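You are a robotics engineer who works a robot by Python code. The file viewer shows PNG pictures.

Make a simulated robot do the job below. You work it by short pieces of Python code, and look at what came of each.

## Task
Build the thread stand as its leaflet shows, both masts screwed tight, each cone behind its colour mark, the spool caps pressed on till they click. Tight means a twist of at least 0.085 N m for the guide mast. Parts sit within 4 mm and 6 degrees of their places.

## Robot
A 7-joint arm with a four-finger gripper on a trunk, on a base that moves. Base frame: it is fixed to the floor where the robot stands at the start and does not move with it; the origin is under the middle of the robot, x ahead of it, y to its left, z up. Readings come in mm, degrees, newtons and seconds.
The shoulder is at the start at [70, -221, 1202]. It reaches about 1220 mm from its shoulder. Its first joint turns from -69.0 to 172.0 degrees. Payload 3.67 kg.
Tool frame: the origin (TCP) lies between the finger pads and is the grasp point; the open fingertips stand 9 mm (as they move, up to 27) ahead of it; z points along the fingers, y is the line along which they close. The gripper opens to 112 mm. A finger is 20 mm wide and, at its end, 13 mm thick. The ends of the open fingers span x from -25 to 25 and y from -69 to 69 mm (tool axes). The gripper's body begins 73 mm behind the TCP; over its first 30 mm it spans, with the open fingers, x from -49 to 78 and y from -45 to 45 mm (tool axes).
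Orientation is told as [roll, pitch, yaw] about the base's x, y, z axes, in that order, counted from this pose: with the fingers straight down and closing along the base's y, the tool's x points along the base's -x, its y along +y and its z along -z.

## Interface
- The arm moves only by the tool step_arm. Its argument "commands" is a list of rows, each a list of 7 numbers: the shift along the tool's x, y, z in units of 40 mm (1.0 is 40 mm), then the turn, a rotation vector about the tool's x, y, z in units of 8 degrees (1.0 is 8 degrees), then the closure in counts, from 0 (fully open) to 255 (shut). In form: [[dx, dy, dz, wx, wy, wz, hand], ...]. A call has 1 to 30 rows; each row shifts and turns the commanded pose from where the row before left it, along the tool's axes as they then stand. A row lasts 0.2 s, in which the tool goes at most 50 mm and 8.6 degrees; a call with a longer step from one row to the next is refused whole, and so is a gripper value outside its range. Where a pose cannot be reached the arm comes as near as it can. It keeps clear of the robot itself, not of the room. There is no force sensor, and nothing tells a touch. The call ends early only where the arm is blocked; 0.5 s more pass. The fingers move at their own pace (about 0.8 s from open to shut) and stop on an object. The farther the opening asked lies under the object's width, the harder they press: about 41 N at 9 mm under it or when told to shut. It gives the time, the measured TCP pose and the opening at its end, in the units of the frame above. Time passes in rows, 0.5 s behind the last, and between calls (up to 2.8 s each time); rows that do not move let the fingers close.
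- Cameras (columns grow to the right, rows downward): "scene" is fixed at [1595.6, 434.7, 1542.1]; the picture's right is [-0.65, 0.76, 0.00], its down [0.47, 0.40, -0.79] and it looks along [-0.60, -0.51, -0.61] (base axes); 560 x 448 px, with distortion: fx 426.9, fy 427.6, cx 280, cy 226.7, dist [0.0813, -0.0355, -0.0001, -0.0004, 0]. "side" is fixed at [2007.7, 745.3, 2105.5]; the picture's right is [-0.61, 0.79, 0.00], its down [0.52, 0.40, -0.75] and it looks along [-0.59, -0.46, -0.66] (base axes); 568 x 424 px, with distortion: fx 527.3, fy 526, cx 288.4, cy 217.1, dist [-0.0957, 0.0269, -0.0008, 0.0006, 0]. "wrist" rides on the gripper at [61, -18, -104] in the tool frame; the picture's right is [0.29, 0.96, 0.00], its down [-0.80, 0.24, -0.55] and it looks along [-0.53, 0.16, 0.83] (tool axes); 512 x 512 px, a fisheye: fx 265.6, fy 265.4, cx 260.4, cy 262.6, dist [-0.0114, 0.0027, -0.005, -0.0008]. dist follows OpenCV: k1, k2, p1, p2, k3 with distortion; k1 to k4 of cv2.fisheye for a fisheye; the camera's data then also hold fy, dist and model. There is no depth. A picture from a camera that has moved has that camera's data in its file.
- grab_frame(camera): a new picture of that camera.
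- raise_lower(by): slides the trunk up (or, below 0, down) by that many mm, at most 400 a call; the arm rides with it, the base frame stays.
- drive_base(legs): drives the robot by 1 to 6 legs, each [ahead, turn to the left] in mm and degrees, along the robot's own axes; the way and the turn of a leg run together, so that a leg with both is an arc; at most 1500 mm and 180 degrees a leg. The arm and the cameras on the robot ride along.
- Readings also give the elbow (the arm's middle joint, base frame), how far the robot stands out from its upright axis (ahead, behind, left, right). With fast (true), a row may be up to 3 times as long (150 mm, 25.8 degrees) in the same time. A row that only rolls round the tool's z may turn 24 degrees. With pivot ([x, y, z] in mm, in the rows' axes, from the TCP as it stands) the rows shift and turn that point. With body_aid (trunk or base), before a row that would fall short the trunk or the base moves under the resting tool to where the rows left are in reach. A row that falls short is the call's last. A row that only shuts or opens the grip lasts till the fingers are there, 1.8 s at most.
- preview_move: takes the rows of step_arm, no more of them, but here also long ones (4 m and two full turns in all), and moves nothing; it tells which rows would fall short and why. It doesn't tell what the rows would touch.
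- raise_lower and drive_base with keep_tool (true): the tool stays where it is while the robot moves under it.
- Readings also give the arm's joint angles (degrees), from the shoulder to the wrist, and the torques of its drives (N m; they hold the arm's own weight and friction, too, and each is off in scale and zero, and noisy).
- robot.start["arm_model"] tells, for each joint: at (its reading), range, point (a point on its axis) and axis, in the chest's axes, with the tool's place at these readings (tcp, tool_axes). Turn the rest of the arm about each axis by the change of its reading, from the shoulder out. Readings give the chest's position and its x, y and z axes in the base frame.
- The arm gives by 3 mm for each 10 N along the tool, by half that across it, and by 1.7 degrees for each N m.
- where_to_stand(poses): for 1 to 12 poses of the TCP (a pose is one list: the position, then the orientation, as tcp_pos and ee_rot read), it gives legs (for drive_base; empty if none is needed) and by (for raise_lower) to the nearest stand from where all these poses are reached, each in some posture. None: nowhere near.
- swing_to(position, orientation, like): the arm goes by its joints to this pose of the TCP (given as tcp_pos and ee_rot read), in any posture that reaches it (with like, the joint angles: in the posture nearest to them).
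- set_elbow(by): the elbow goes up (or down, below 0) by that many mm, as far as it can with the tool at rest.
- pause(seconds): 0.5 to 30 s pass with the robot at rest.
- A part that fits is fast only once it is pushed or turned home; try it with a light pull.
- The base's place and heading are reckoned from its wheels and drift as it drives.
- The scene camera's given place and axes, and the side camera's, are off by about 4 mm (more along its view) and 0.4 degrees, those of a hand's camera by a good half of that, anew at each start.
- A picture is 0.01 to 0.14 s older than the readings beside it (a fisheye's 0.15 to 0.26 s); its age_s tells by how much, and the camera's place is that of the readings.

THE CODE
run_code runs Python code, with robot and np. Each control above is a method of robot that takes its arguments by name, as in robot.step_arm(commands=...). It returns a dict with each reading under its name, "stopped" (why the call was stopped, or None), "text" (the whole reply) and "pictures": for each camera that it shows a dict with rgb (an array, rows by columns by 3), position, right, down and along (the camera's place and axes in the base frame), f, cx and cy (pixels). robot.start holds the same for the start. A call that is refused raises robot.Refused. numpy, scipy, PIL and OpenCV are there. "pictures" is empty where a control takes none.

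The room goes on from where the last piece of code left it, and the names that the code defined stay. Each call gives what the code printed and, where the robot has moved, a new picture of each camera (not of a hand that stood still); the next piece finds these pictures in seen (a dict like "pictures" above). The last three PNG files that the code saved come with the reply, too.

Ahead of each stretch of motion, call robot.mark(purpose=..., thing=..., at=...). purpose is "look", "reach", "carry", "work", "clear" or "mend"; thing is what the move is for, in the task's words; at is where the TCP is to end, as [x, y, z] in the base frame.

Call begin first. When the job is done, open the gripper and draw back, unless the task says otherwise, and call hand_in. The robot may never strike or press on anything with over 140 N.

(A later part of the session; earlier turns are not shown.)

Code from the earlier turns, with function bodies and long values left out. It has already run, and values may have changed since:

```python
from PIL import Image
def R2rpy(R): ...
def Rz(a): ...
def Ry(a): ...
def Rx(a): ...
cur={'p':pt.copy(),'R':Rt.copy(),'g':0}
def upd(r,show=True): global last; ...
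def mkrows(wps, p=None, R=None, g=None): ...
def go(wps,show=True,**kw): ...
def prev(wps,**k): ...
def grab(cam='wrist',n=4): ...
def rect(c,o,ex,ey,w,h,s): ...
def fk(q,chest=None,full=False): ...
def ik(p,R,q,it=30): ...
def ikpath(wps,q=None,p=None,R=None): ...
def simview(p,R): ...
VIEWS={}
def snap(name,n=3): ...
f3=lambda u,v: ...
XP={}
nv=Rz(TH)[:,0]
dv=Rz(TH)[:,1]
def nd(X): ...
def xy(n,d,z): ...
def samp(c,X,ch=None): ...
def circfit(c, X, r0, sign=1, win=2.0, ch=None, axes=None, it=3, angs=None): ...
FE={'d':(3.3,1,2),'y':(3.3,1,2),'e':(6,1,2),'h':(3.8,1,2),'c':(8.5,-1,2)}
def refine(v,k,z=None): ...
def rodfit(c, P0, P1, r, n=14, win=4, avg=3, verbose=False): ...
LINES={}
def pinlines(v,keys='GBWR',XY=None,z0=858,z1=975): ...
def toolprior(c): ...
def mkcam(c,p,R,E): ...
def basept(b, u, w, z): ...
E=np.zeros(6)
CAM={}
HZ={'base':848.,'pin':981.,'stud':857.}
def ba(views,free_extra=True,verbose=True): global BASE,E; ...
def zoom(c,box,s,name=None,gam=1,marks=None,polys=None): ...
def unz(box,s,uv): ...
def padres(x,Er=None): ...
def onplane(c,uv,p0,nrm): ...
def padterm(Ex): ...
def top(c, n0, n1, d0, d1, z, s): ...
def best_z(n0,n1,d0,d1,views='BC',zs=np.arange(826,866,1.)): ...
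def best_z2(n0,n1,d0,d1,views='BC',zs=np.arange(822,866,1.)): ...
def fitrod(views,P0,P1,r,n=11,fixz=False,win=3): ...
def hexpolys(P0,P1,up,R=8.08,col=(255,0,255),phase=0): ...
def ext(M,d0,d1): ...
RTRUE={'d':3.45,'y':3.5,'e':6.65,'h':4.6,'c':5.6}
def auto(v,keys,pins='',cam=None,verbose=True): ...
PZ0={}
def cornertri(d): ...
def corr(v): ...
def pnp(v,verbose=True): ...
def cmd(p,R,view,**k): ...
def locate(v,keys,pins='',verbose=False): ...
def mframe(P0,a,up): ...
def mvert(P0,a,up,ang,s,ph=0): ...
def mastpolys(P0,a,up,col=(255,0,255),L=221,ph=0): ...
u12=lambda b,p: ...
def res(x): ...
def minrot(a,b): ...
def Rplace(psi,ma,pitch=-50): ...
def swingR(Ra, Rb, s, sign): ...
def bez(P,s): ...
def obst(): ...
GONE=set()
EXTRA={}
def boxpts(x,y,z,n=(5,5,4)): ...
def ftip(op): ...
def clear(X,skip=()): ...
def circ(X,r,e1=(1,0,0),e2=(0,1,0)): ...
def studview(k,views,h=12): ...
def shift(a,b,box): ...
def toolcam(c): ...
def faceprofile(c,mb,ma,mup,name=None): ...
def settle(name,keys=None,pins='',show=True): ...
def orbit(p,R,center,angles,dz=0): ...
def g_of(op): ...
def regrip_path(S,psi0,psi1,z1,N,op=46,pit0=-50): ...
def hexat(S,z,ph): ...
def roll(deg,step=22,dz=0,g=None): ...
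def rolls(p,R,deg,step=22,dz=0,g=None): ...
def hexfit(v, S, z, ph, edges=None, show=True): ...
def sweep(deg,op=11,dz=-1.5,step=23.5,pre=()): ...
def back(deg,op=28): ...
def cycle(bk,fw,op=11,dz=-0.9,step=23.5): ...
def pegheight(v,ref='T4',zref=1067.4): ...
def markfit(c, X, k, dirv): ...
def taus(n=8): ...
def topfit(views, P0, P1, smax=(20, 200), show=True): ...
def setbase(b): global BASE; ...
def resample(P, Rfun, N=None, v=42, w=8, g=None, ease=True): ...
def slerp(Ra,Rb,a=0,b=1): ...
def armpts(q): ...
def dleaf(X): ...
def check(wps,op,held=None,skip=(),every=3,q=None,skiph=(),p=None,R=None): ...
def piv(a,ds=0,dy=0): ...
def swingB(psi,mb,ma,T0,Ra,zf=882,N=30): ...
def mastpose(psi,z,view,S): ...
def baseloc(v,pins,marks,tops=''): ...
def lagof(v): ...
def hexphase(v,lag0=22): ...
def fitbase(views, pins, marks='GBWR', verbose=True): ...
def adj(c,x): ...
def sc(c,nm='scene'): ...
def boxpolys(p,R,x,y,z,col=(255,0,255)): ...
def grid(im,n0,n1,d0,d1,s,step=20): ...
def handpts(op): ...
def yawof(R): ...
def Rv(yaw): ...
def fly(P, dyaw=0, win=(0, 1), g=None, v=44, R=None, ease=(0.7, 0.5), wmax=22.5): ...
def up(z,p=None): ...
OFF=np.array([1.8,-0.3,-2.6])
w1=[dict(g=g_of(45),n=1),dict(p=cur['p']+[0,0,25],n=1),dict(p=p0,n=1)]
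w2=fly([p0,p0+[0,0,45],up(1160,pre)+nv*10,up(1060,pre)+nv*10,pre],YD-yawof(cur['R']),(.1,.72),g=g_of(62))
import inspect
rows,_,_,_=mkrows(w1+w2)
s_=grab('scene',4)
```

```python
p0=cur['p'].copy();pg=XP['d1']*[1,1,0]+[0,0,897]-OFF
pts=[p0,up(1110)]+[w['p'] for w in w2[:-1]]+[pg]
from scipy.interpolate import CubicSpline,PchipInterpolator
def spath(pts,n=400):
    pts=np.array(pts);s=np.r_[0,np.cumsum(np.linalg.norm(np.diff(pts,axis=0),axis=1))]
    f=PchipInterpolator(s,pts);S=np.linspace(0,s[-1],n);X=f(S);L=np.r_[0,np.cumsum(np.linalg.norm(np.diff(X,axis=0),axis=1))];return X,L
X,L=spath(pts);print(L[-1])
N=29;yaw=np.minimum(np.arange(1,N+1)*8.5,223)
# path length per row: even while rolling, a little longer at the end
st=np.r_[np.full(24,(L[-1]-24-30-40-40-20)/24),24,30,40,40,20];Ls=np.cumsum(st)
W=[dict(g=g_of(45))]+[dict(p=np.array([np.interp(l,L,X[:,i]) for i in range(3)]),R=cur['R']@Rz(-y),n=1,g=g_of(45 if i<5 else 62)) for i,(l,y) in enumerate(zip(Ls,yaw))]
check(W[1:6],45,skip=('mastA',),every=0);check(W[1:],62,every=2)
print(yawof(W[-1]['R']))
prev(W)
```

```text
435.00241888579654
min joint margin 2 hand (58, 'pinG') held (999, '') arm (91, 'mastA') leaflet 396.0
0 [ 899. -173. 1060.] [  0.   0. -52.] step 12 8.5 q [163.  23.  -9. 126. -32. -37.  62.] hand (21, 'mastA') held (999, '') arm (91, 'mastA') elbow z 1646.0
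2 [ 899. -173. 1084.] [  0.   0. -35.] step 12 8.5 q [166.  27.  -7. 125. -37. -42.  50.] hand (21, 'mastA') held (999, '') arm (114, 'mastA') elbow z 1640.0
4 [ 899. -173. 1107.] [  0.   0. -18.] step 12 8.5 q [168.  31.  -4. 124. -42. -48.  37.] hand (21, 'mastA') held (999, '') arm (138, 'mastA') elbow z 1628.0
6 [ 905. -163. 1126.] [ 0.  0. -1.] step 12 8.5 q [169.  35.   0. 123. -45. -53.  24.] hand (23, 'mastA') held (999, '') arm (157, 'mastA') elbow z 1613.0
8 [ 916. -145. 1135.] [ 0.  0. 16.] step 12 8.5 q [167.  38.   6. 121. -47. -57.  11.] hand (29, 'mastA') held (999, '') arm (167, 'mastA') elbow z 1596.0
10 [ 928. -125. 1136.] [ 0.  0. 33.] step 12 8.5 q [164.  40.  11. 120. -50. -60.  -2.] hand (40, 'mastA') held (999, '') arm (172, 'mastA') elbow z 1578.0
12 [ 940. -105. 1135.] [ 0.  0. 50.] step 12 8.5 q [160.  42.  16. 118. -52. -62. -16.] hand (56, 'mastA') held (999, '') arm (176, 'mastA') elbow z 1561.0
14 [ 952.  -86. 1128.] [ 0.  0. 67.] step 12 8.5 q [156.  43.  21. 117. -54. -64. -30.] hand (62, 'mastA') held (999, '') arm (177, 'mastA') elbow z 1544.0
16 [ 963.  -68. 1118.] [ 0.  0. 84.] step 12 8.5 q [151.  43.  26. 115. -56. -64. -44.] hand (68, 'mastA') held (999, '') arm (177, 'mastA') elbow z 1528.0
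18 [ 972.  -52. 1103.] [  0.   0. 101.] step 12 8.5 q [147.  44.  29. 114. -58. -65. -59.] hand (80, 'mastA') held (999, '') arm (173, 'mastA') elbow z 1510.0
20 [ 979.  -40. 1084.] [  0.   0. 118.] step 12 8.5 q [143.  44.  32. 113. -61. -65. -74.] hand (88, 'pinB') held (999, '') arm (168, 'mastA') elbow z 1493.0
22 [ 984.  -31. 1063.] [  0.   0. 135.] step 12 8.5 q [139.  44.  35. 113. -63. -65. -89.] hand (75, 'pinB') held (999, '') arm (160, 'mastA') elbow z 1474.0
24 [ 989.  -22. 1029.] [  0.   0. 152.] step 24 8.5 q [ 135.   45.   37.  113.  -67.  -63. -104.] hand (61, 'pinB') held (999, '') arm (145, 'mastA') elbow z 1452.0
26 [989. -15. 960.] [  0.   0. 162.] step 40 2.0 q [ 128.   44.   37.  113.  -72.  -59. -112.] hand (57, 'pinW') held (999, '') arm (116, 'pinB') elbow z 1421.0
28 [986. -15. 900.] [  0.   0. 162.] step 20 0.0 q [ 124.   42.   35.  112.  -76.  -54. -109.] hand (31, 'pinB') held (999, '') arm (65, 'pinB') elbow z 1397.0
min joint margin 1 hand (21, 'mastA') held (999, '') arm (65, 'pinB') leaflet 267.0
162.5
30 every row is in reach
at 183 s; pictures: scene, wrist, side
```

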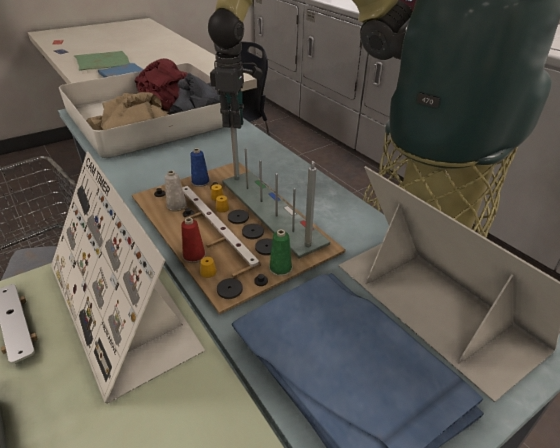

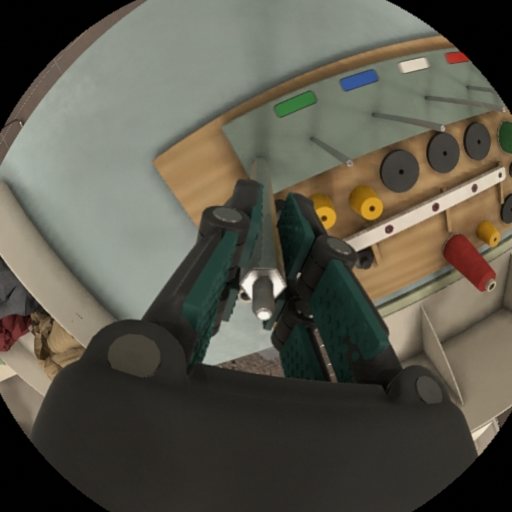

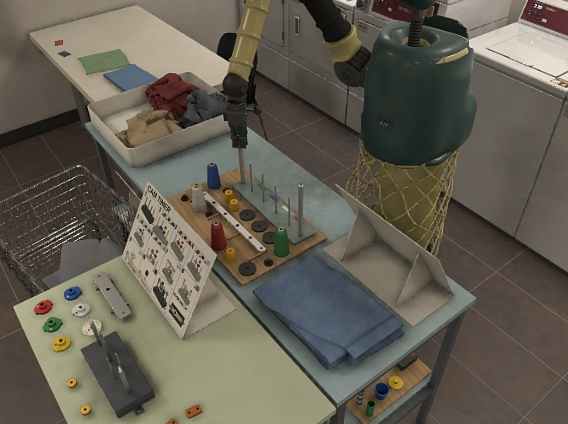

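```python
robot.mark(purpose='reach',thing='disc',at=[float(x) for x in (XP['d1']*[1,1,0]+[0,0,857])])
go(W)
c=settle('D1',['d1','d2','d3','y2','y1','e1','e2','e3','e4'],'')
print(last.get('elbow'))
zoom(c,(0,0,512,512),2,'w.png')
```

```text
t 190.1 tcp [953.0, -263.2, 898.6] rot [-0.1, -0.1, 162.3] open 61.3 stop None 
  q [123.7, 41.8, 34.3, 111.8, -74.8, -53.3, -109.6] tau [38.09, -10.23, 15.68, -3.49, 0.14, -0.11, -0.07] chest [267.6, -0.6, 1202.3]
  err [ 2.2 -1.1 -1. ] [ 0.1  0.1 -0.2] rows 30
t 190.6 tcp [952.6, -262.7, 898.9] rot [-0.2, -0.1, 162.3] open 61.3 stop None 
  q [123.7, 41.8, 34.3, 111.9, -74.9, -53.2, -109.5] tau [38.23, -10.32, 15.42, -3.32, 0.09, -0.09, 0.03] chest [267.5, -0.8, 1202.3]
D1 cam in tool [  59.   -17.  -102.7] [0.01, -0.03, 0.07]
D1 true [987.5 -14.6 898.6] [-0.29, -0.1, 162.29] dpose [0.6, 0.73, 0.29, 0.09, -0.02, 0.02] sd [0.08, 0.08, 0.08, 0.05, 0.08, 0.02] true-cmd [ 1.3  0.2 -1. ] 
   {'d1': (0.1, -0.0), 'd2': (0.0, 0.0), 'd3': (0.1, -0.0), 'y2': (0.1, -0.1), 'y1': (0.0, -0.0), 'e1': (-0.1, 0.1), 'e2': (-0.1, 0.1), 'e3': (-0.1, -0.0), 'e4': (-0.1, -0.1)}
[689.2, -553.5, 1402.1]
at 191 s; pictures: scene, wrist, side, w.png
```

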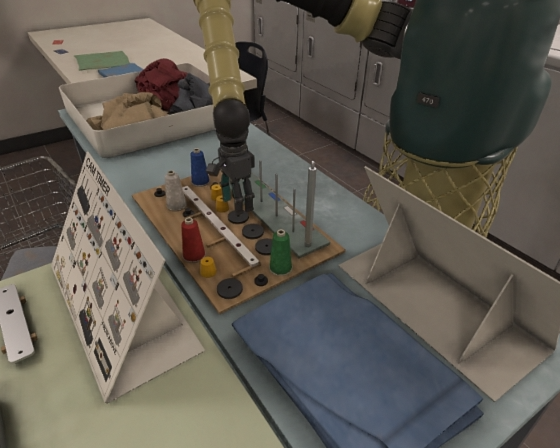

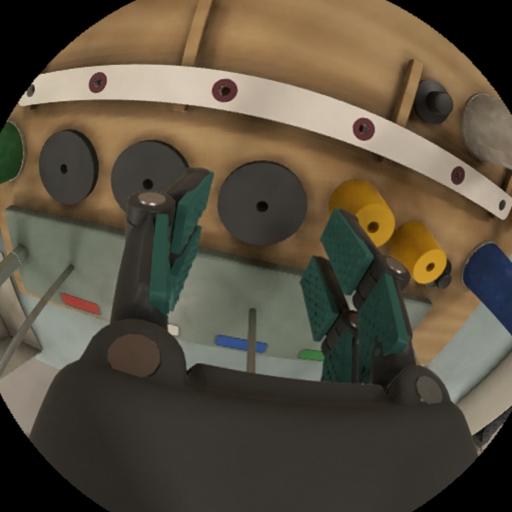

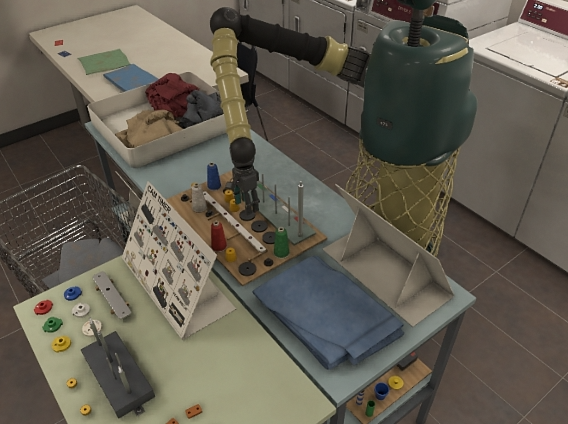

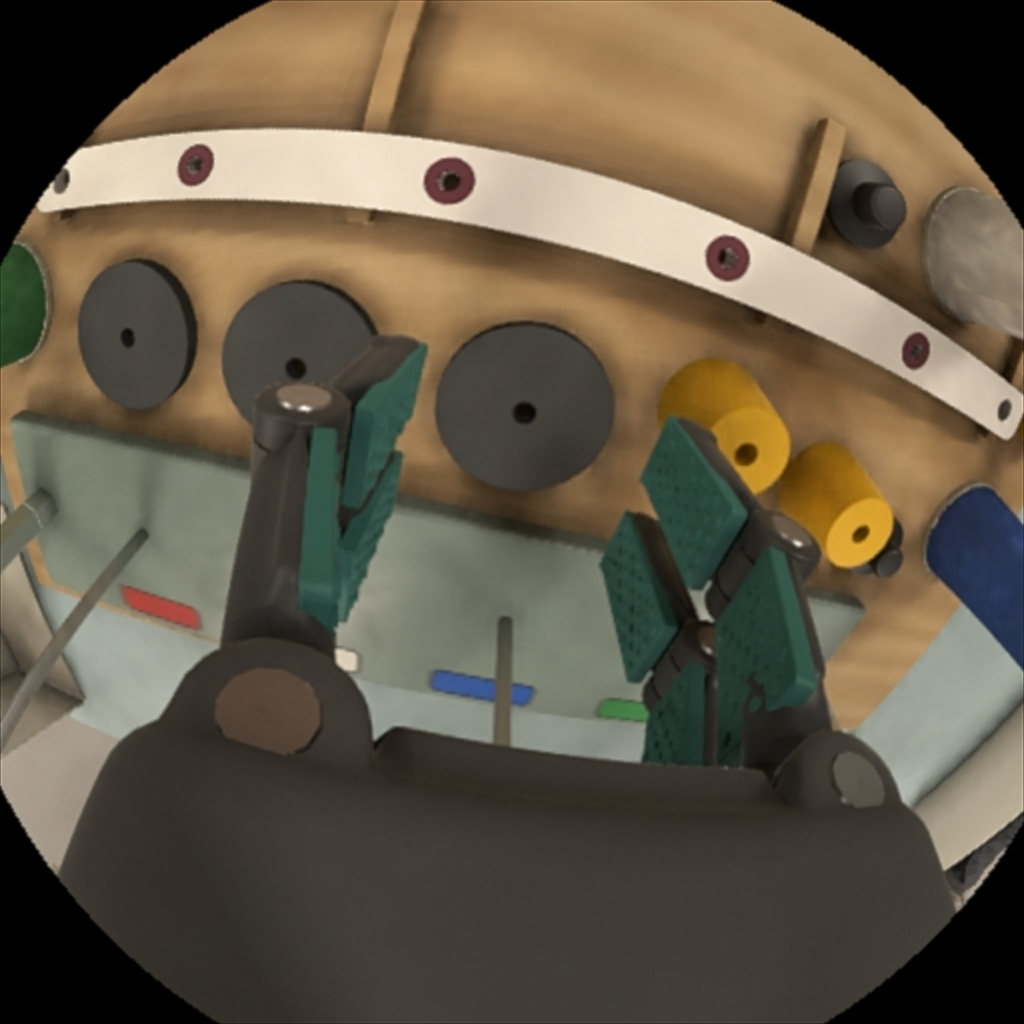

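```python
c=CAM['D1']
auto('D1',[],'BR',cam=c);LINES.pop(('D1','B'),None);LINES.pop(('D1','R'),None)
op=last['opening'];h=op/2;t=ftip(op);print(t)
tc=toolcam(VIEWS['D1'])
polys=[]
for s in(-1,1):
    for a,b in((5,25),(-25,-5)):
        polys.append((np.array([[a,s*h,t-38],[a,s*h,t],[b,s*h,t],[b,s*h,t-38]]),(255,0,255)))
zoom(tc,(130,140,430,400),4,'w.png',gam=.7,polys=polys)
zoom(c,(0,150,512,420),2.5,'w2.png',gam=.8,polys=[(np.array([XP['b'+k],XP['p'+k]]),(255,0,255)) for k in 'GBWR']+[(np.array([XP['s2'],up(1000,XP['s2'])]),(255,0,255))])
```

```text
B [-0.   0.1 -0.1 -0.1 -0.2 -0.   0.3  2.1  1.  -1.9  0.8  2.1 -2.4 -2.3] 6
R [0.2 0.3 0.3 0.3 0.4 0.4 0.3 0.4 0.6 0.5] 10
23.595982682909515
at 191 s; pictures: w.png, w2.png
```

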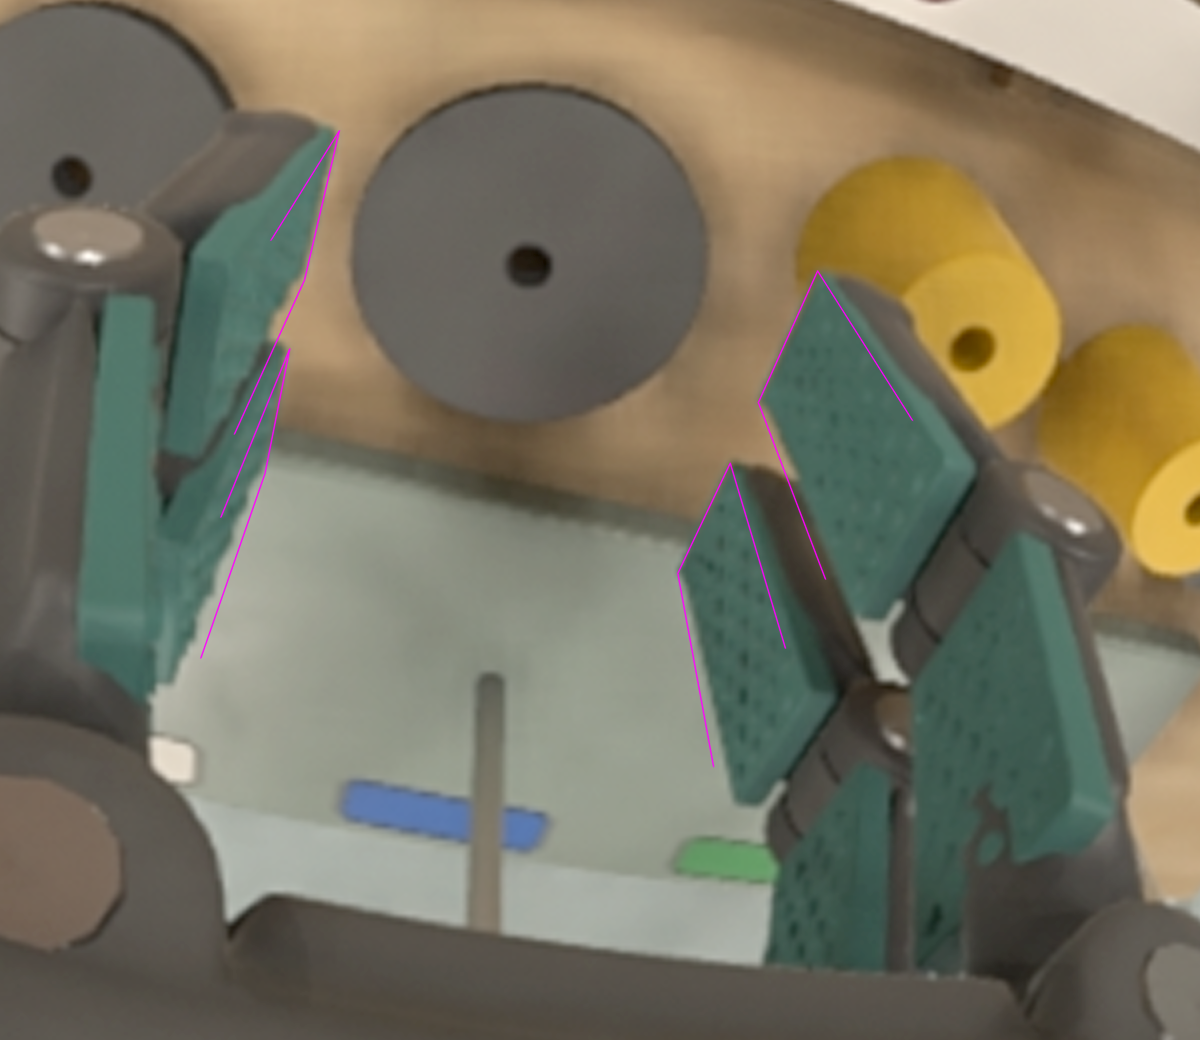

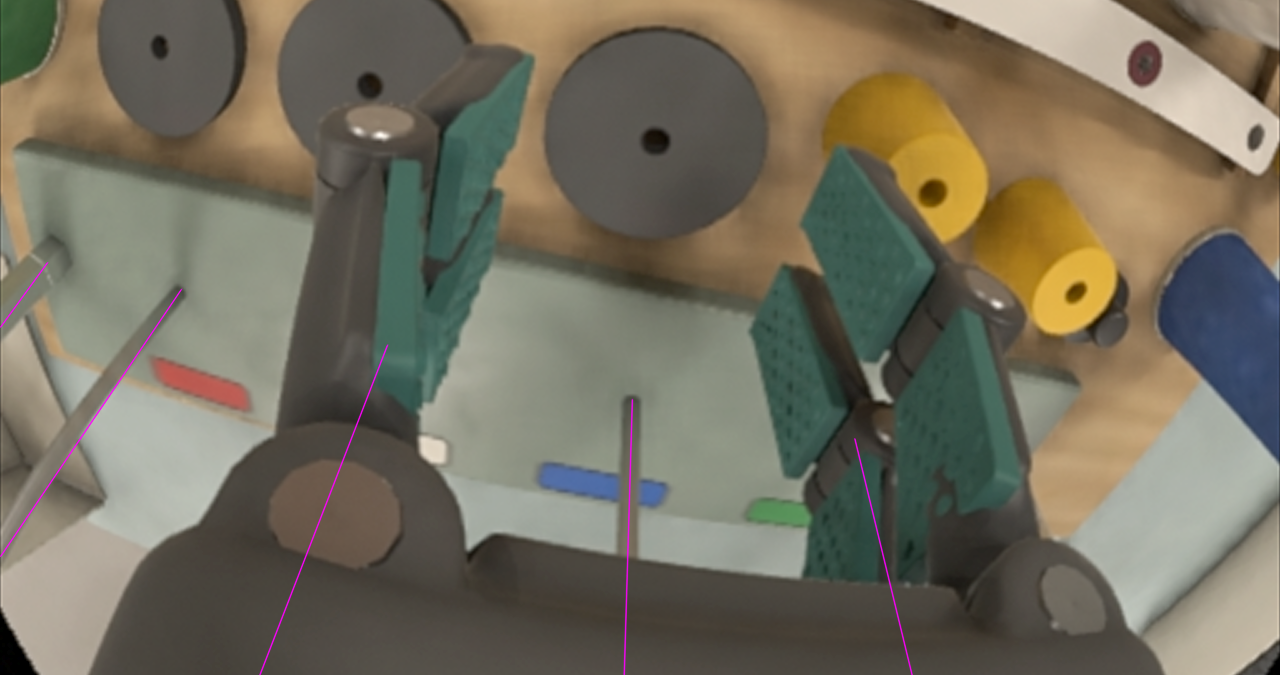

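```python
def fclear(P,yaw,op,objs):
    R=Rv(yaw);h=op/2;out={}
    for k,r in objs.items():
        X=R.T@(XP[k]-P);x,y=abs(X[0]),abs(X[1])
        dx=max(5-x,x-25,0);dy=max(h-y,y-h-13,0);out[k]=round(float(np.hypot(dx,dy)-r),1)
    return out
# measure holder y2's foot radius and the discs' outer radius in this picture
for k,z,r,an in(('y2',832.5,18,np.arange(-90,60,5)),('d1',838.3,28.6,None)):
    X,rr,e=circfit(c,up(z,XP[k]),r,0,2.0,(0,0,1) if k[0]=='y' else None,angs=an);print(k,nd(X),round(rr,2),round(e,2))
for yaw in(156,162.5,165.5,170,175):
    for dd in(0,1):
        print(yaw,dd,fclear(XP['d1']+dv*dd,yaw,61.3,{'d1':28.6,'d2':28.6,'y2':18}))
zoom(c,(310,160,450,300),7,'w.png',gam=.8,polys=[(circ(up(832,XP['y2']),18),(255,0,255)),(circ(XP['y2'],13.7),(255,0,255))])
```

```text
y2 [1003.1  -76.8  832.5] 19.5 0.16
d1 [988.6 -14.6 838.3] 29.14 0.13
156 0 {'d1': 2.5, 'd2': 3.6, 'y2': -2.6}
156 1 {'d1': 1.5, 'd2': 2.6, 'y2': -1.7}
162.5 0 {'d1': 2.5, 'd2': 4.5, 'y2': -0.1}
162.5 1 {'d1': 1.5, 'd2': 3.5, 'y2': 0.8}
165.5 0 {'d1': 2.5, 'd2': 4.9, 'y2': 0.7}
165.5 1 {'d1': 1.5, 'd2': 3.9, 'y2': 1.7}
170 0 {'d1': 2.5, 'd2': 4.3, 'y2': 1.8}
170 1 {'d1': 1.5, 'd2': 3.3, 'y2': 2.8}
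175 0 {'d1': 2.5, 'd2': 3.4, 'y2': 2.4}
175 1 {'d1': 1.5, 'd2': 2.4, 'y2': 3.4}
at 191 s; pictures: w.png
```

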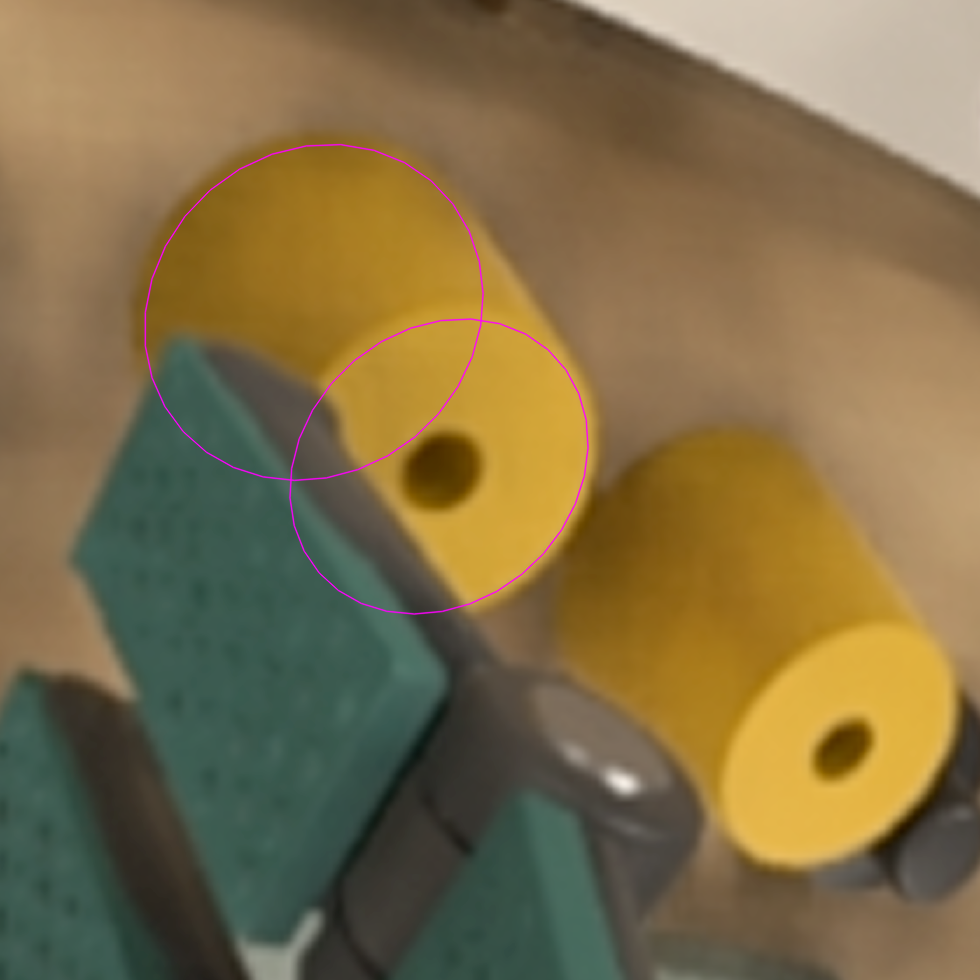

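```python
P=up(857.0,XP['d1']+dv*0.8+nv*0.3)
wA=cmd(up(880,P),Rv(175),'D1',n=2);wB=cmd(P,Rv(175),'D1',n=2)
go([wA,wB])
c=settle('D1b',['d2','d3','y2','y1','d1','e2','e3','e4'],'')
zoom(c,(100,100,460,400),3,'w.png',gam=.8)
```

```text
t 191.7 tcp [951.6, -263.0, 855.6] rot [0.0, 0.0, 175.2] open 61.4 stop None 
  q [119.5, 41.2, 34.4, 110.8, -78.4, -50.8, -120.6] tau [38.14, -9.82, 15.29, -2.46, -0.1, -0.08, -0.03] chest [266.9, -1.0, 1203.3]
  err [-0.2 -1.4 -2.4] [ 0.3  0.  -0. ] rows 4
t 192.2 tcp [951.6, -263.0, 855.6] rot [0.0, 0.0, 175.2] open 61.4 stop None 
  q [119.5, 41.2, 34.4, 110.8, -78.4, -50.9, -120.6] tau [37.39, -9.0, 15.06, -3.71, -0.06, 0.16, -0.07] chest [266.8, -0.9, 1203.1]
D1b cam in tool [  61.7  -18.2 -104.2] [0.08, 0.02, -0.13]
D1b true [988.1 -14.4 856.9] [-0.06, 0.14, 175.27] dpose [0.7, 0.86, 1.24, 0.02, -0.11, 0.01] sd [0.04, 0.05, 0.08, 0.04, 0.08, 0.02] true-cmd [ 1.2 -0.2 -1.1] 
   {'d2': (0.1, -0.0), 'd3': (-0.0, -0.0), 'y2': (-0.3, 0.5), 'y1': (0.2, -0.1), 'd1': (0.3, 0.0), 'e2': (-0.1, 0.0), 'e3': (-0.1, -0.1), 'e4': (-0.1, -0.1)}
at 192 s; pictures: scene, wrist, side, w.png
```

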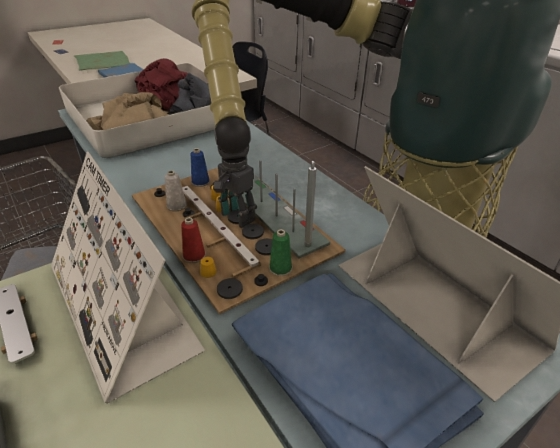

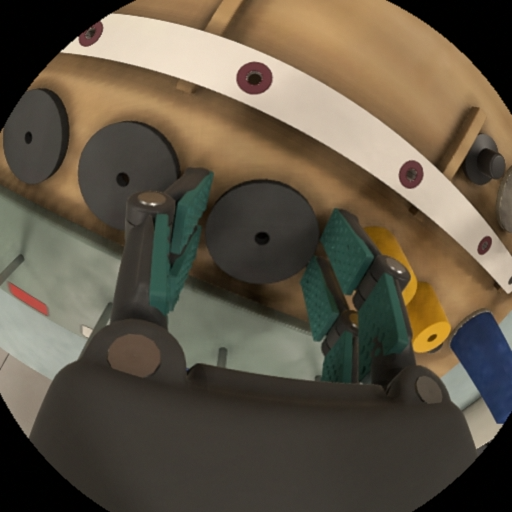

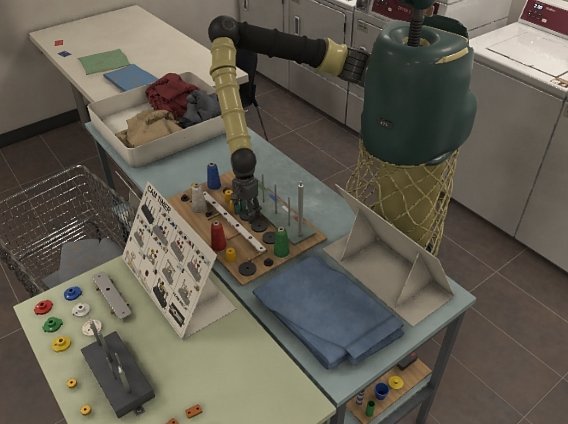

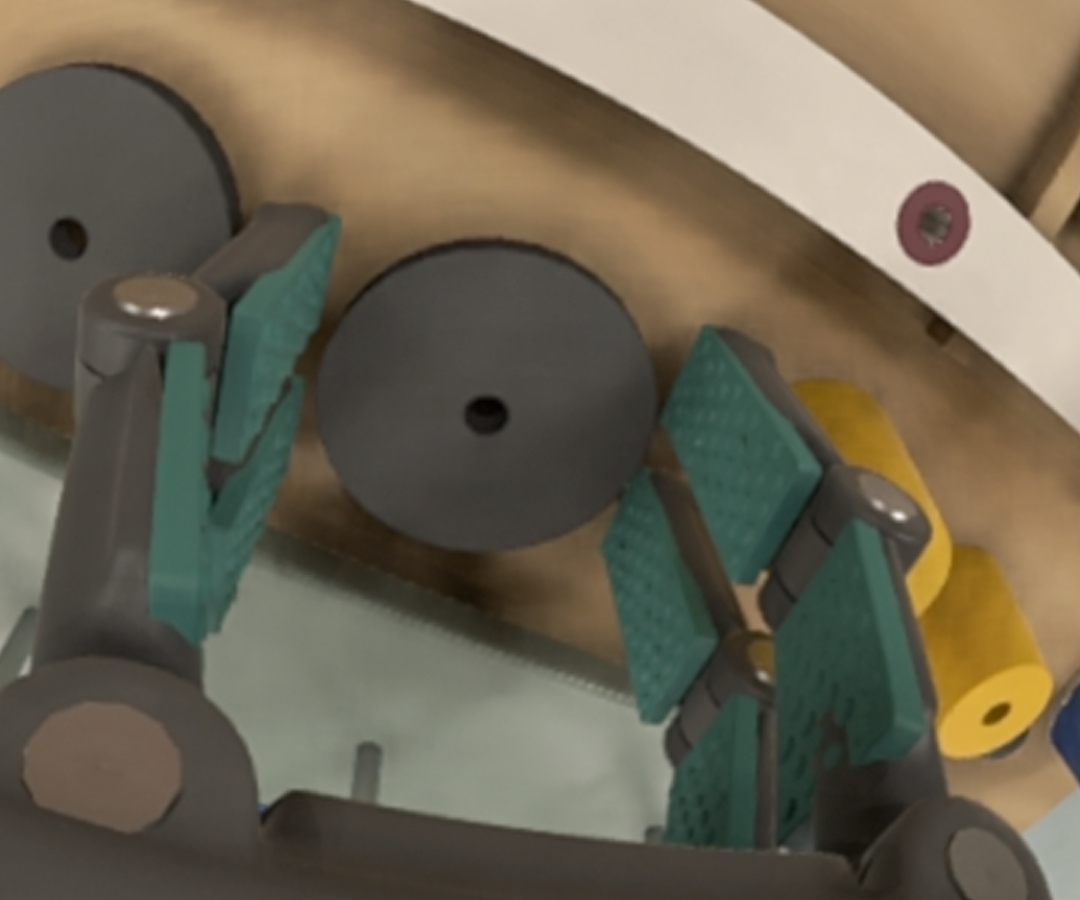

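```python
OFF=corr('D1b')[0].copy()
def hclear(P,yaw,op,skip=()):
    return clear(P+handpts(op)@Rv(yaw).T,skip)
for yaw in(104,114,124,134,144,154,164,175):
    print(yaw,[hclear(up(z,XP['pG']),yaw,63,('pinG',)) for z in(1009,960,910)])
a=np.linspace(0,2*np.pi,24);DISC=np.vstack([np.c_[29*np.cos(a),29*np.sin(a),np.full(24,z)] for z in(18.5,24.5)])
p0=cur['p'].copy();p1=up(1009.5,XP['pG'])-OFF
P=[p0,up(1010,p0),up(1050,p0),up(1045,p1+nv*30),p1]
W=fly(P,122-175,(0.18,.9),wmax=8.3)
check(W,57,DISC,every=1);prev(W)
```

```text
104 [(17, 'mastA'), (17, 'mastA'), (13, 'mastA')]
114 [(11, 'mastA'), (11, 'mastA'), (11, 'mastA')]
124 [(3, 'mastA'), (3, 'mastA'), (3, 'mastA')]
134 [(-5, 'mastA'), (-5, 'mastA'), (-5, 'mastA')]
144 [(-1, 'mastA'), (-1, 'mastA'), (-1, 'mastA')]
154 [(2, 'mastA'), (2, 'mastA'), (2, 'mastA')]
164 [(3, 'mastA'), (3, 'mastA'), (3, 'mastA')]
175 [(1, 'mastA'), (1, 'mastA'), (1, 'mastA')]
0 [987. -14. 889.] [  0.   0. 175.] step 31 0.0 q [ 122.   42.   35.  112.  -77.  -53. -121.] hand (33, 'pinB') held (53, 'pinB') arm (58, 'pinB') elbow z 1392.0
1 [987. -15. 926.] [  0.   0. 171.] step 37 4.6 q [ 126.   42.   35.  112.  -74.  -56. -118.] hand (38, 'pinB') held (52, 'pinB') arm (86, 'pinB') elbow z 1410.0
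2 [985. -17. 957.] [  0.   0. 162.] step 31 8.2 q [ 129.   43.   35.  113.  -72.  -58. -111.] hand (52, 'pinB') held (51, 'pinB') arm (111, 'pinB') elbow z 1427.0
3 [982. -22. 987.] [  0.   0. 154.] step 31 8.2 q [ 132.   43.   35.  114.  -69.  -59. -104.] hand (49, 'pinB') held (47, 'pinB') arm (122, 'mastA') elbow z 1443.0
4 [ 974.  -34. 1015.] [  0.   0. 146.] step 31 8.2 q [136.  45.  34. 115. -68. -61. -97.] hand (44, 'pinB') held (41, 'pinB') arm (123, 'mastA') elbow z 1457.0
5 [ 959.  -55. 1031.] [  0.   0. 138.] step 31 8.2 q [140.  47.  32. 117. -67. -62. -90.] hand (41, 'pinG') held (42, 'pinB') arm (113, 'mastA') elbow z 1465.0
6 [ 939.  -79. 1033.] [  0.   0. 129.] step 31 8.2 q [143.  49.  28. 120. -68. -62. -82.] hand (32, 'pinG') held (35, 'pinG') arm (95, 'mastA') elbow z 1467.0
7 [ 917. -101. 1024.] [  0.   0. 122.] step 33 7.1 q [146.  52.  25. 124. -70. -62. -74.] hand (6, 'mastA') held (24, 'pinG') arm (72, 'mastA') elbow z 1463.0
8 [ 901. -107. 1011.] [  0.   0. 122.] step 22 0.0 q [147.  53.  23. 126. -72. -61. -73.] hand (4, 'mastA') held (26, 'mastA') arm (56, 'mastA') elbow z 1458.0
min joint margin 18 hand (4, 'mastA') held (24, 'pinG') arm (56, 'mastA') leaflet 266.0
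9 every row is in reach
at 192 s; pictures: scene, wrist, side
```

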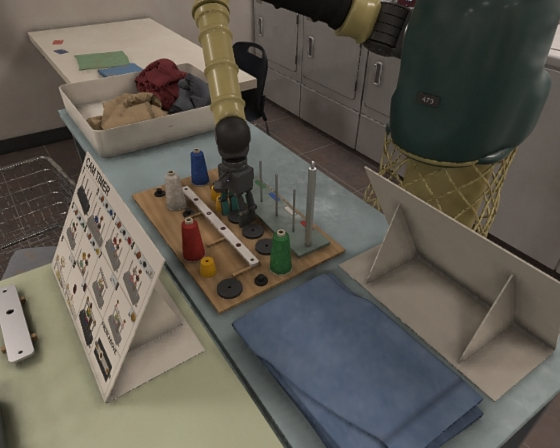

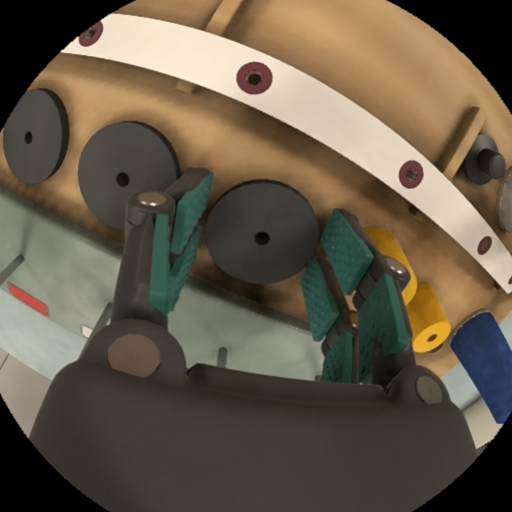

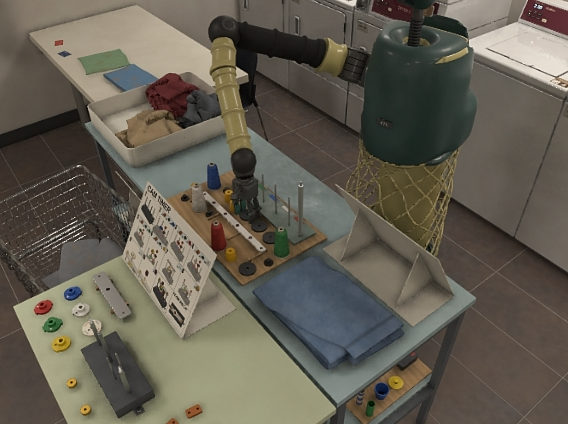

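```python
P=[p0,up(1000,p0),up(1045,p0),up(1035,p1+nv*15+dv*35),p1]
W=fly(P,108-175,(0.14,.9),wmax=8.3)
q=check(W,57,DISC,every=1);prev(W)
check([dict(p=up(z,p1),R=W[-1]['R']) for z in(980,950,911)],63,skip=('pinG',),q=q,every=1,p=p1,R=W[-1]['R'])
```

```text
0 [987. -14. 887.] [  0.   0. 175.] step 29 0.0 q [ 122.   42.   35.  112.  -77.  -53. -121.] hand (33, 'pinB') held (53, 'pinB') arm (56, 'pinB') elbow z 1391.0
1 [987. -14. 914.] [  0.   0. 169.] step 28 6.2 q [ 125.   42.   35.  112.  -75.  -55. -116.] hand (33, 'pinB') held (52, 'pinB') arm (77, 'pinB') elbow z 1406.0
2 [986. -15. 938.] [  0.   0. 161.] step 24 7.8 q [ 127.   42.   35.  113.  -73.  -56. -109.] hand (45, 'pinB') held (51, 'pinB') arm (96, 'pinB') elbow z 1420.0
3 [984. -17. 962.] [  0.   0. 154.] step 24 7.8 q [ 130.   42.   35.  113.  -71.  -57. -103.] hand (45, 'pinB') held (49, 'pinB') arm (115, 'pinB') elbow z 1434.0
4 [980. -20. 985.] [  0.   0. 146.] step 24 7.8 q [132.  43.  34. 114. -69. -58. -96.] hand (42, 'pinB') held (45, 'pinB') arm (122, 'mastA') elbow z 1448.0
5 [ 972.  -27. 1006.] [  0.   0. 138.] step 24 7.8 q [135.  43.  33. 115. -67. -59. -89.] hand (34, 'pinB') held (37, 'pinB') arm (123, 'mastA') elbow z 1461.0
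6 [ 959.  -39. 1021.] [  0.   0. 130.] step 23 7.8 q [139.  44.  31. 117. -67. -60. -81.] hand (32, 'pinB') held (32, 'pinB') arm (118, 'mastA') elbow z 1471.0
7 [ 943.  -55. 1027.] [  0.   0. 123.] step 24 7.8 q [142.  46.  29. 119. -67. -60. -74.] hand (34, 'pinG') held (30, 'pinB') arm (107, 'mastA') elbow z 1477.0
8 [ 927.  -72. 1026.] [  0.   0. 115.] step 24 7.8 q [144.  47.  26. 122. -68. -60. -66.] hand (25, 'pinG') held (27, 'pinG') arm (92, 'mastA') elbow z 1480.0
9 [ 911.  -91. 1020.] [  0.   0. 108.] step 26 6.6 q [147.  49.  23. 125. -69. -59. -60.] hand (20, 'pinG') held (19, 'pinG') arm (73, 'mastA') elbow z 1479.0
10 [ 901. -107. 1011.] [  0.   0. 108.] step 20 0.0 q [148.  51.  21. 126. -71. -59. -60.] hand (15, 'mastA') held (26, 'mastA') arm (56, 'mastA') elbow z 1472.0
min joint margin 18 hand (15, 'mastA') held (19, 'pinG') arm (56, 'mastA') leaflet 266.0
11 every row is in reach
0 [ 901. -107.  980.] [  0.   0. 108.] step 31 0.0 q [145.  50.  20. 126. -74. -56. -58.] hand (15, 'mastA') held (999, '') arm (31, 'mastA') elbow z 1463.0
1 [ 901. -107.  950.] [  0.   0. 108.] step 30 0.0 q [142.  50.  20. 126. -76. -53. -56.] hand (15, 'mastA') held (999, '') arm (11, 'mastA') elbow z 1454.0
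2 [ 901. -107.  911.] [  0.   0. 108.] step 39 0.0 q [138.  49.  19. 125. -80. -50. -54.] hand (14, 'mastA') held (999, '') arm (1, 'mastA') elbow z 1440.0
min joint margin 18 hand (14, 'mastA') held (999, '') arm (1, 'mastA') leaflet 329.0
at 192 s; pictures: scene, wrist, side
```

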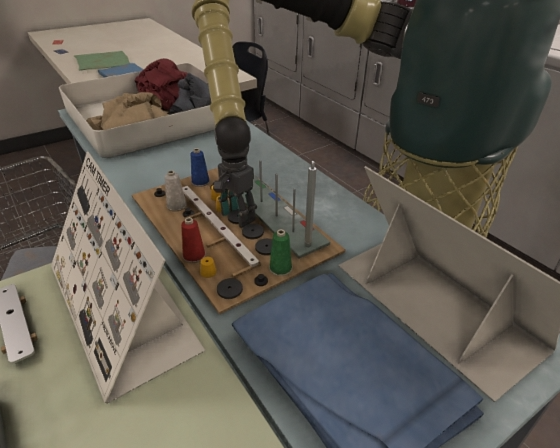

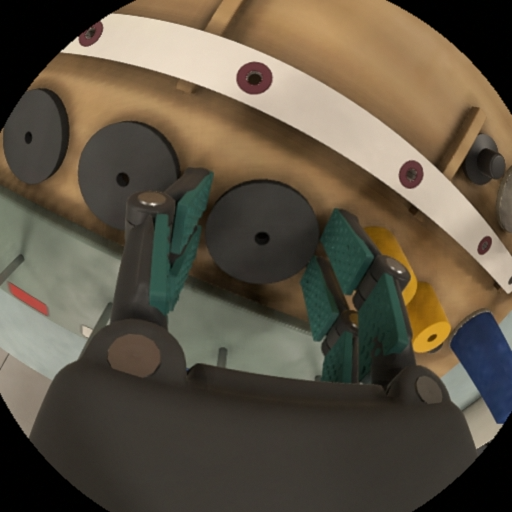

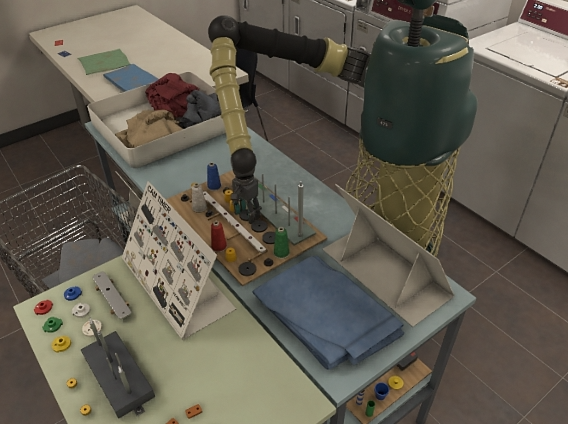

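```python
robot.mark(purpose='carry',thing='disc',at=[float(x) for x in up(910,XP['pG'])])
go([dict(g=g_of(50.5)),dict(n=1),dict(p=up(cur['p'][2]+8),n=1)]+W)
c=settle('D1c')
zoom(c,(0,0,512,512),2,'w.png',gam=.8)
```

```text
t 195.7 tcp [847.3, -331.9, 1007.4] rot [-0.1, 0.4, 108.3] open 56.6 stop None 
  q [148.0, 51.0, 21.1, 126.1, -71.4, -58.7, -59.1] tau [26.51, -21.27, 15.63, -5.57, 0.25, -0.19, -0.19] chest [268.1, -1.6, 1200.3]
  err [ 2.  -1.8 -3.2] [-0.  -0.2  0.1] rows 14
t 196.2 tcp [847.3, -331.6, 1007.4] rot [0.0, 0.5, 108.3] open 56.6 stop None 
  q [148.0, 51.0, 21.1, 126.0, -71.4, -58.7, -59.2] tau [26.49, -21.88, 14.6, -5.62, 0.23, -0.31, -0.2] chest [268.1, -1.2, 1200.3]
D1c cam in tool [  59.2  -18.3 -102.1] [0.05, 0.01, -0.03]
at 196 s; pictures: scene, wrist, side, w.png
```

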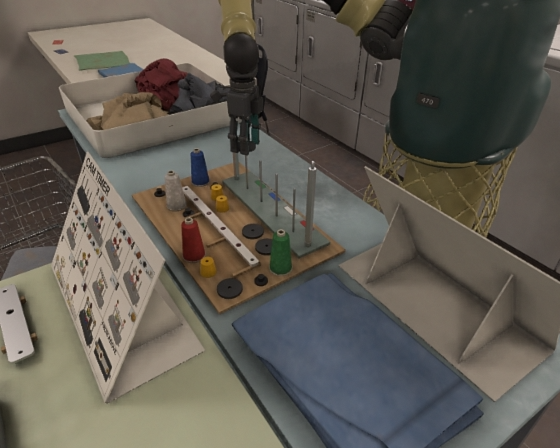

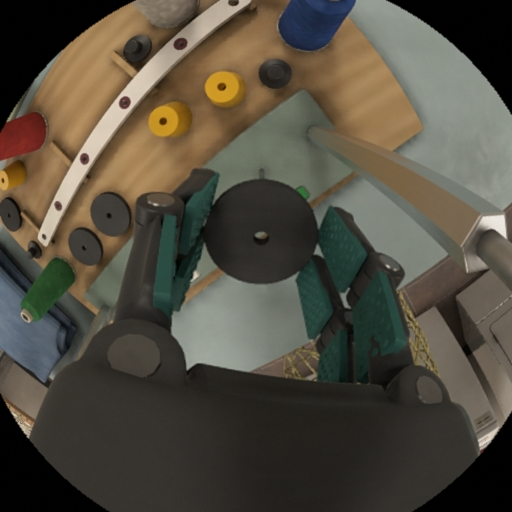

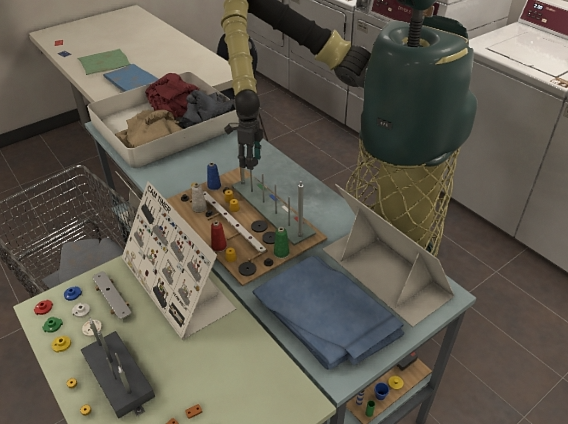

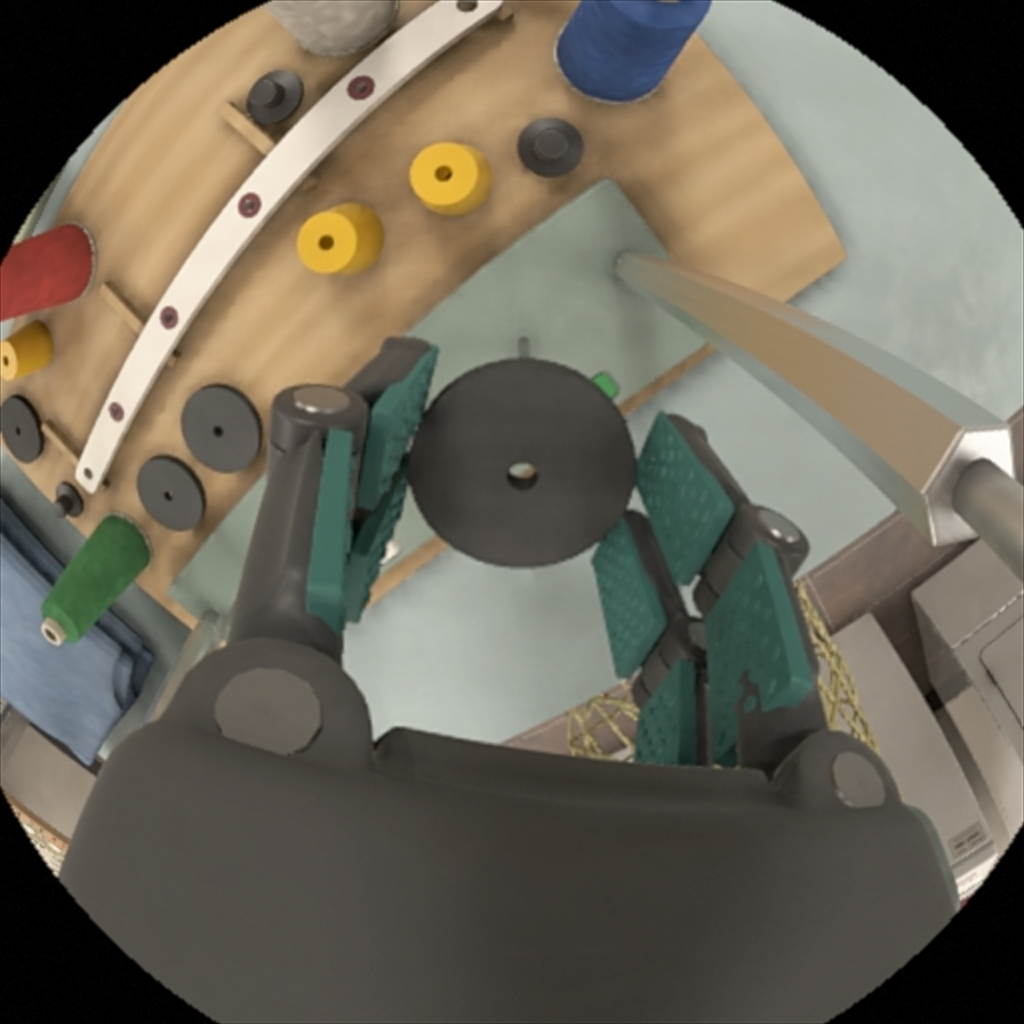

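```python
c=locate('D1c',['d2','d3','d4','y1','y2','y3','e1','e2','e3','e4','h2','cGreen'],'',verbose=True)
# hole in the tool frame: on the table (view D1b) and now
tcb=toolcam(VIEWS['D1b']);tc=toolcam(VIEWS['D1c'])
Xt=CAM['D1b']['TR'].T@(XP['d1']-CAM['D1b']['Tp']);print('before grip',Xt)
print('outer before',circfit(tcb,Xt,28.6,1,2,angs=np.r_[110:250:6]),circfit(tcb,Xt,28.6,1,2,angs=np.r_[-70:71:6,110:250:6]))
print('outer now',circfit(tc,Xt,28.6,1,2,angs=np.r_[110:250:6]),circfit(tc,Xt,28.6,1,2,angs=np.r_[-70:71:6,110:250:6]))
Xh=circfit(tc,Xt,3.5,0,1.2)[0];print(circfit(tc,Xt,3.5,0,1.2))
Hw=c['Tp']+c['TR']@(Xh+[0,0,6]);print('hole bottom',nd(Hw),'pin',nd(XP['pG']))
a_=zoom(tc,(230,205,295,270),10,gam=.6,polys=[(circ(Xh,3.5),(255,0,255)),(circ(Xh+[0,0,6],3.5),(0,255,255))])
b_=zoom(c,(230,155,295,220),10,gam=.8,polys=[(circ(XP['bG'],3),(255,0,255)),(np.array([XP['bG'],XP['pG']]),(255,0,255))])
Image.fromarray(np.hstack([a_,b_])).save('w.png')
hexp=lambda z,a0:np.array([up(z,XP['s1'])+9.24*np.array([np.cos(t),np.sin(t),0]) for t in np.radians(a0+np.arange(7)*60)])
zoom(c,(290,90,512,312),4,'w2.png',gam=.8,polys=[(circ(up(1064.8,XP['s1']),9.24),(255,0,255)),(circ(up(1064.8,XP['s1']),4),(255,0,255)),(circ(up(844,XP['s1']),8),(255,0,255))])
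```

```text
d2 r3.35 e0.08 [ 0.4 -1.4]  | d3 r3.30 e0.05 [ 0.4 -1.2]  | d4 r3.16 e0.17 [ 0.5 -1.2]  | y1 r3.70 e0.03 [ 1.1 -1.3]  | y2 r3.63 e0.06 [ 0.9 -1.3]  | y3 r3.37 e0.09 [ 0.7 -1.3]  | e1 r6.74 e0.07 [ 1.  -1.1]  | e2 r6.74 e0.05 [ 0.8 -1.3]  | e3 r6.77 e0.08 [ 0.6 -1.3]  | e4 r6.74 e0.09 [ 0.5 -1.3]  | h2 r4.45 e0.09 [ 0.4 -1.3]  | cGreen r5.33 e0.21 [-0.  -1.5]  | 
d2 r3.37 e0.09 [-0.1 -0.1]  | d3 r3.32 e0.05 [-0. -0.]  | d4 r3.17 e0.17 [0.1 0.1]  | y1 r3.70 e0.03 [ 0.1 -0. ]  | y2 r3.64 e0.06 [0. 0.]  | y3 r3.38 e0.08 [0.1 0. ]  | e1 r6.75 e0.07 [-0. -0.]  | e2 r6.76 e0.05 [-0.1  0. ]  | e3 r6.79 e0.08 [-0.  0.]  | e4 r6.77 e0.09 [0. 0.]  | h2 r4.47 e0.09 [ 0. -0.]  | cGreen r5.36 e0.19 [-0.2 -0.3]  | 
D1c true [ 902.6 -106.5 1006.8] [-0.11, 0.45, 108.37] dpose [-0.26, 1.02, 0.4, 0.1, -0.07, 0.06] sd [0.21, 0.21, 0.35, 0.07, 0.07, 0.03] true-cmd [ 1.4  0.6 -3.8] 
   {'d2': (0.1, 0.1), 'd3': (0.0, 0.0), 'd4': (-0.1, -0.1), 'y1': (-0.2, 0.0), 'y2': (-0.0, -0.0), 'y3': (-0.1, -0.0), 'e1': (0.0, 0.0), 'e2': (0.1, -0.0), 'e3': (0.0, -0.0), 'e4': (-0.0, -0.0), 'h2': (-0.0, 0.0), 'cGreen': (0.2, 0.3)}
before grip [-0.2  0.3 18.6]
outer before (array([-0. ,  0.2, 18.6]), np.float64(29.082689896393962), np.float64(0.12713589183413493)) (array([ 0.8,  0.2, 18.6]), np.float64(29.565361109954612), np.float64(0.2128266846795816))
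outer now (array([-0.7, -0.2, 18.6]), np.float64(28.737978577203762), np.float64(0.05388143829332748)) (array([ 0.5, -0.2, 18.6]), np.float64(29.650067919044726), np.float64(0.240807460497712))
(array([-0.4, -0.3, 18.6]), np.float64(3.779440407851089), np.float64(0.06080687995754337))
hole bottom [ 902.7 -106.2  982.2] pin [ 902.3 -107.4  976.4]
at 196 s; pictures: w.png, w2.png
```

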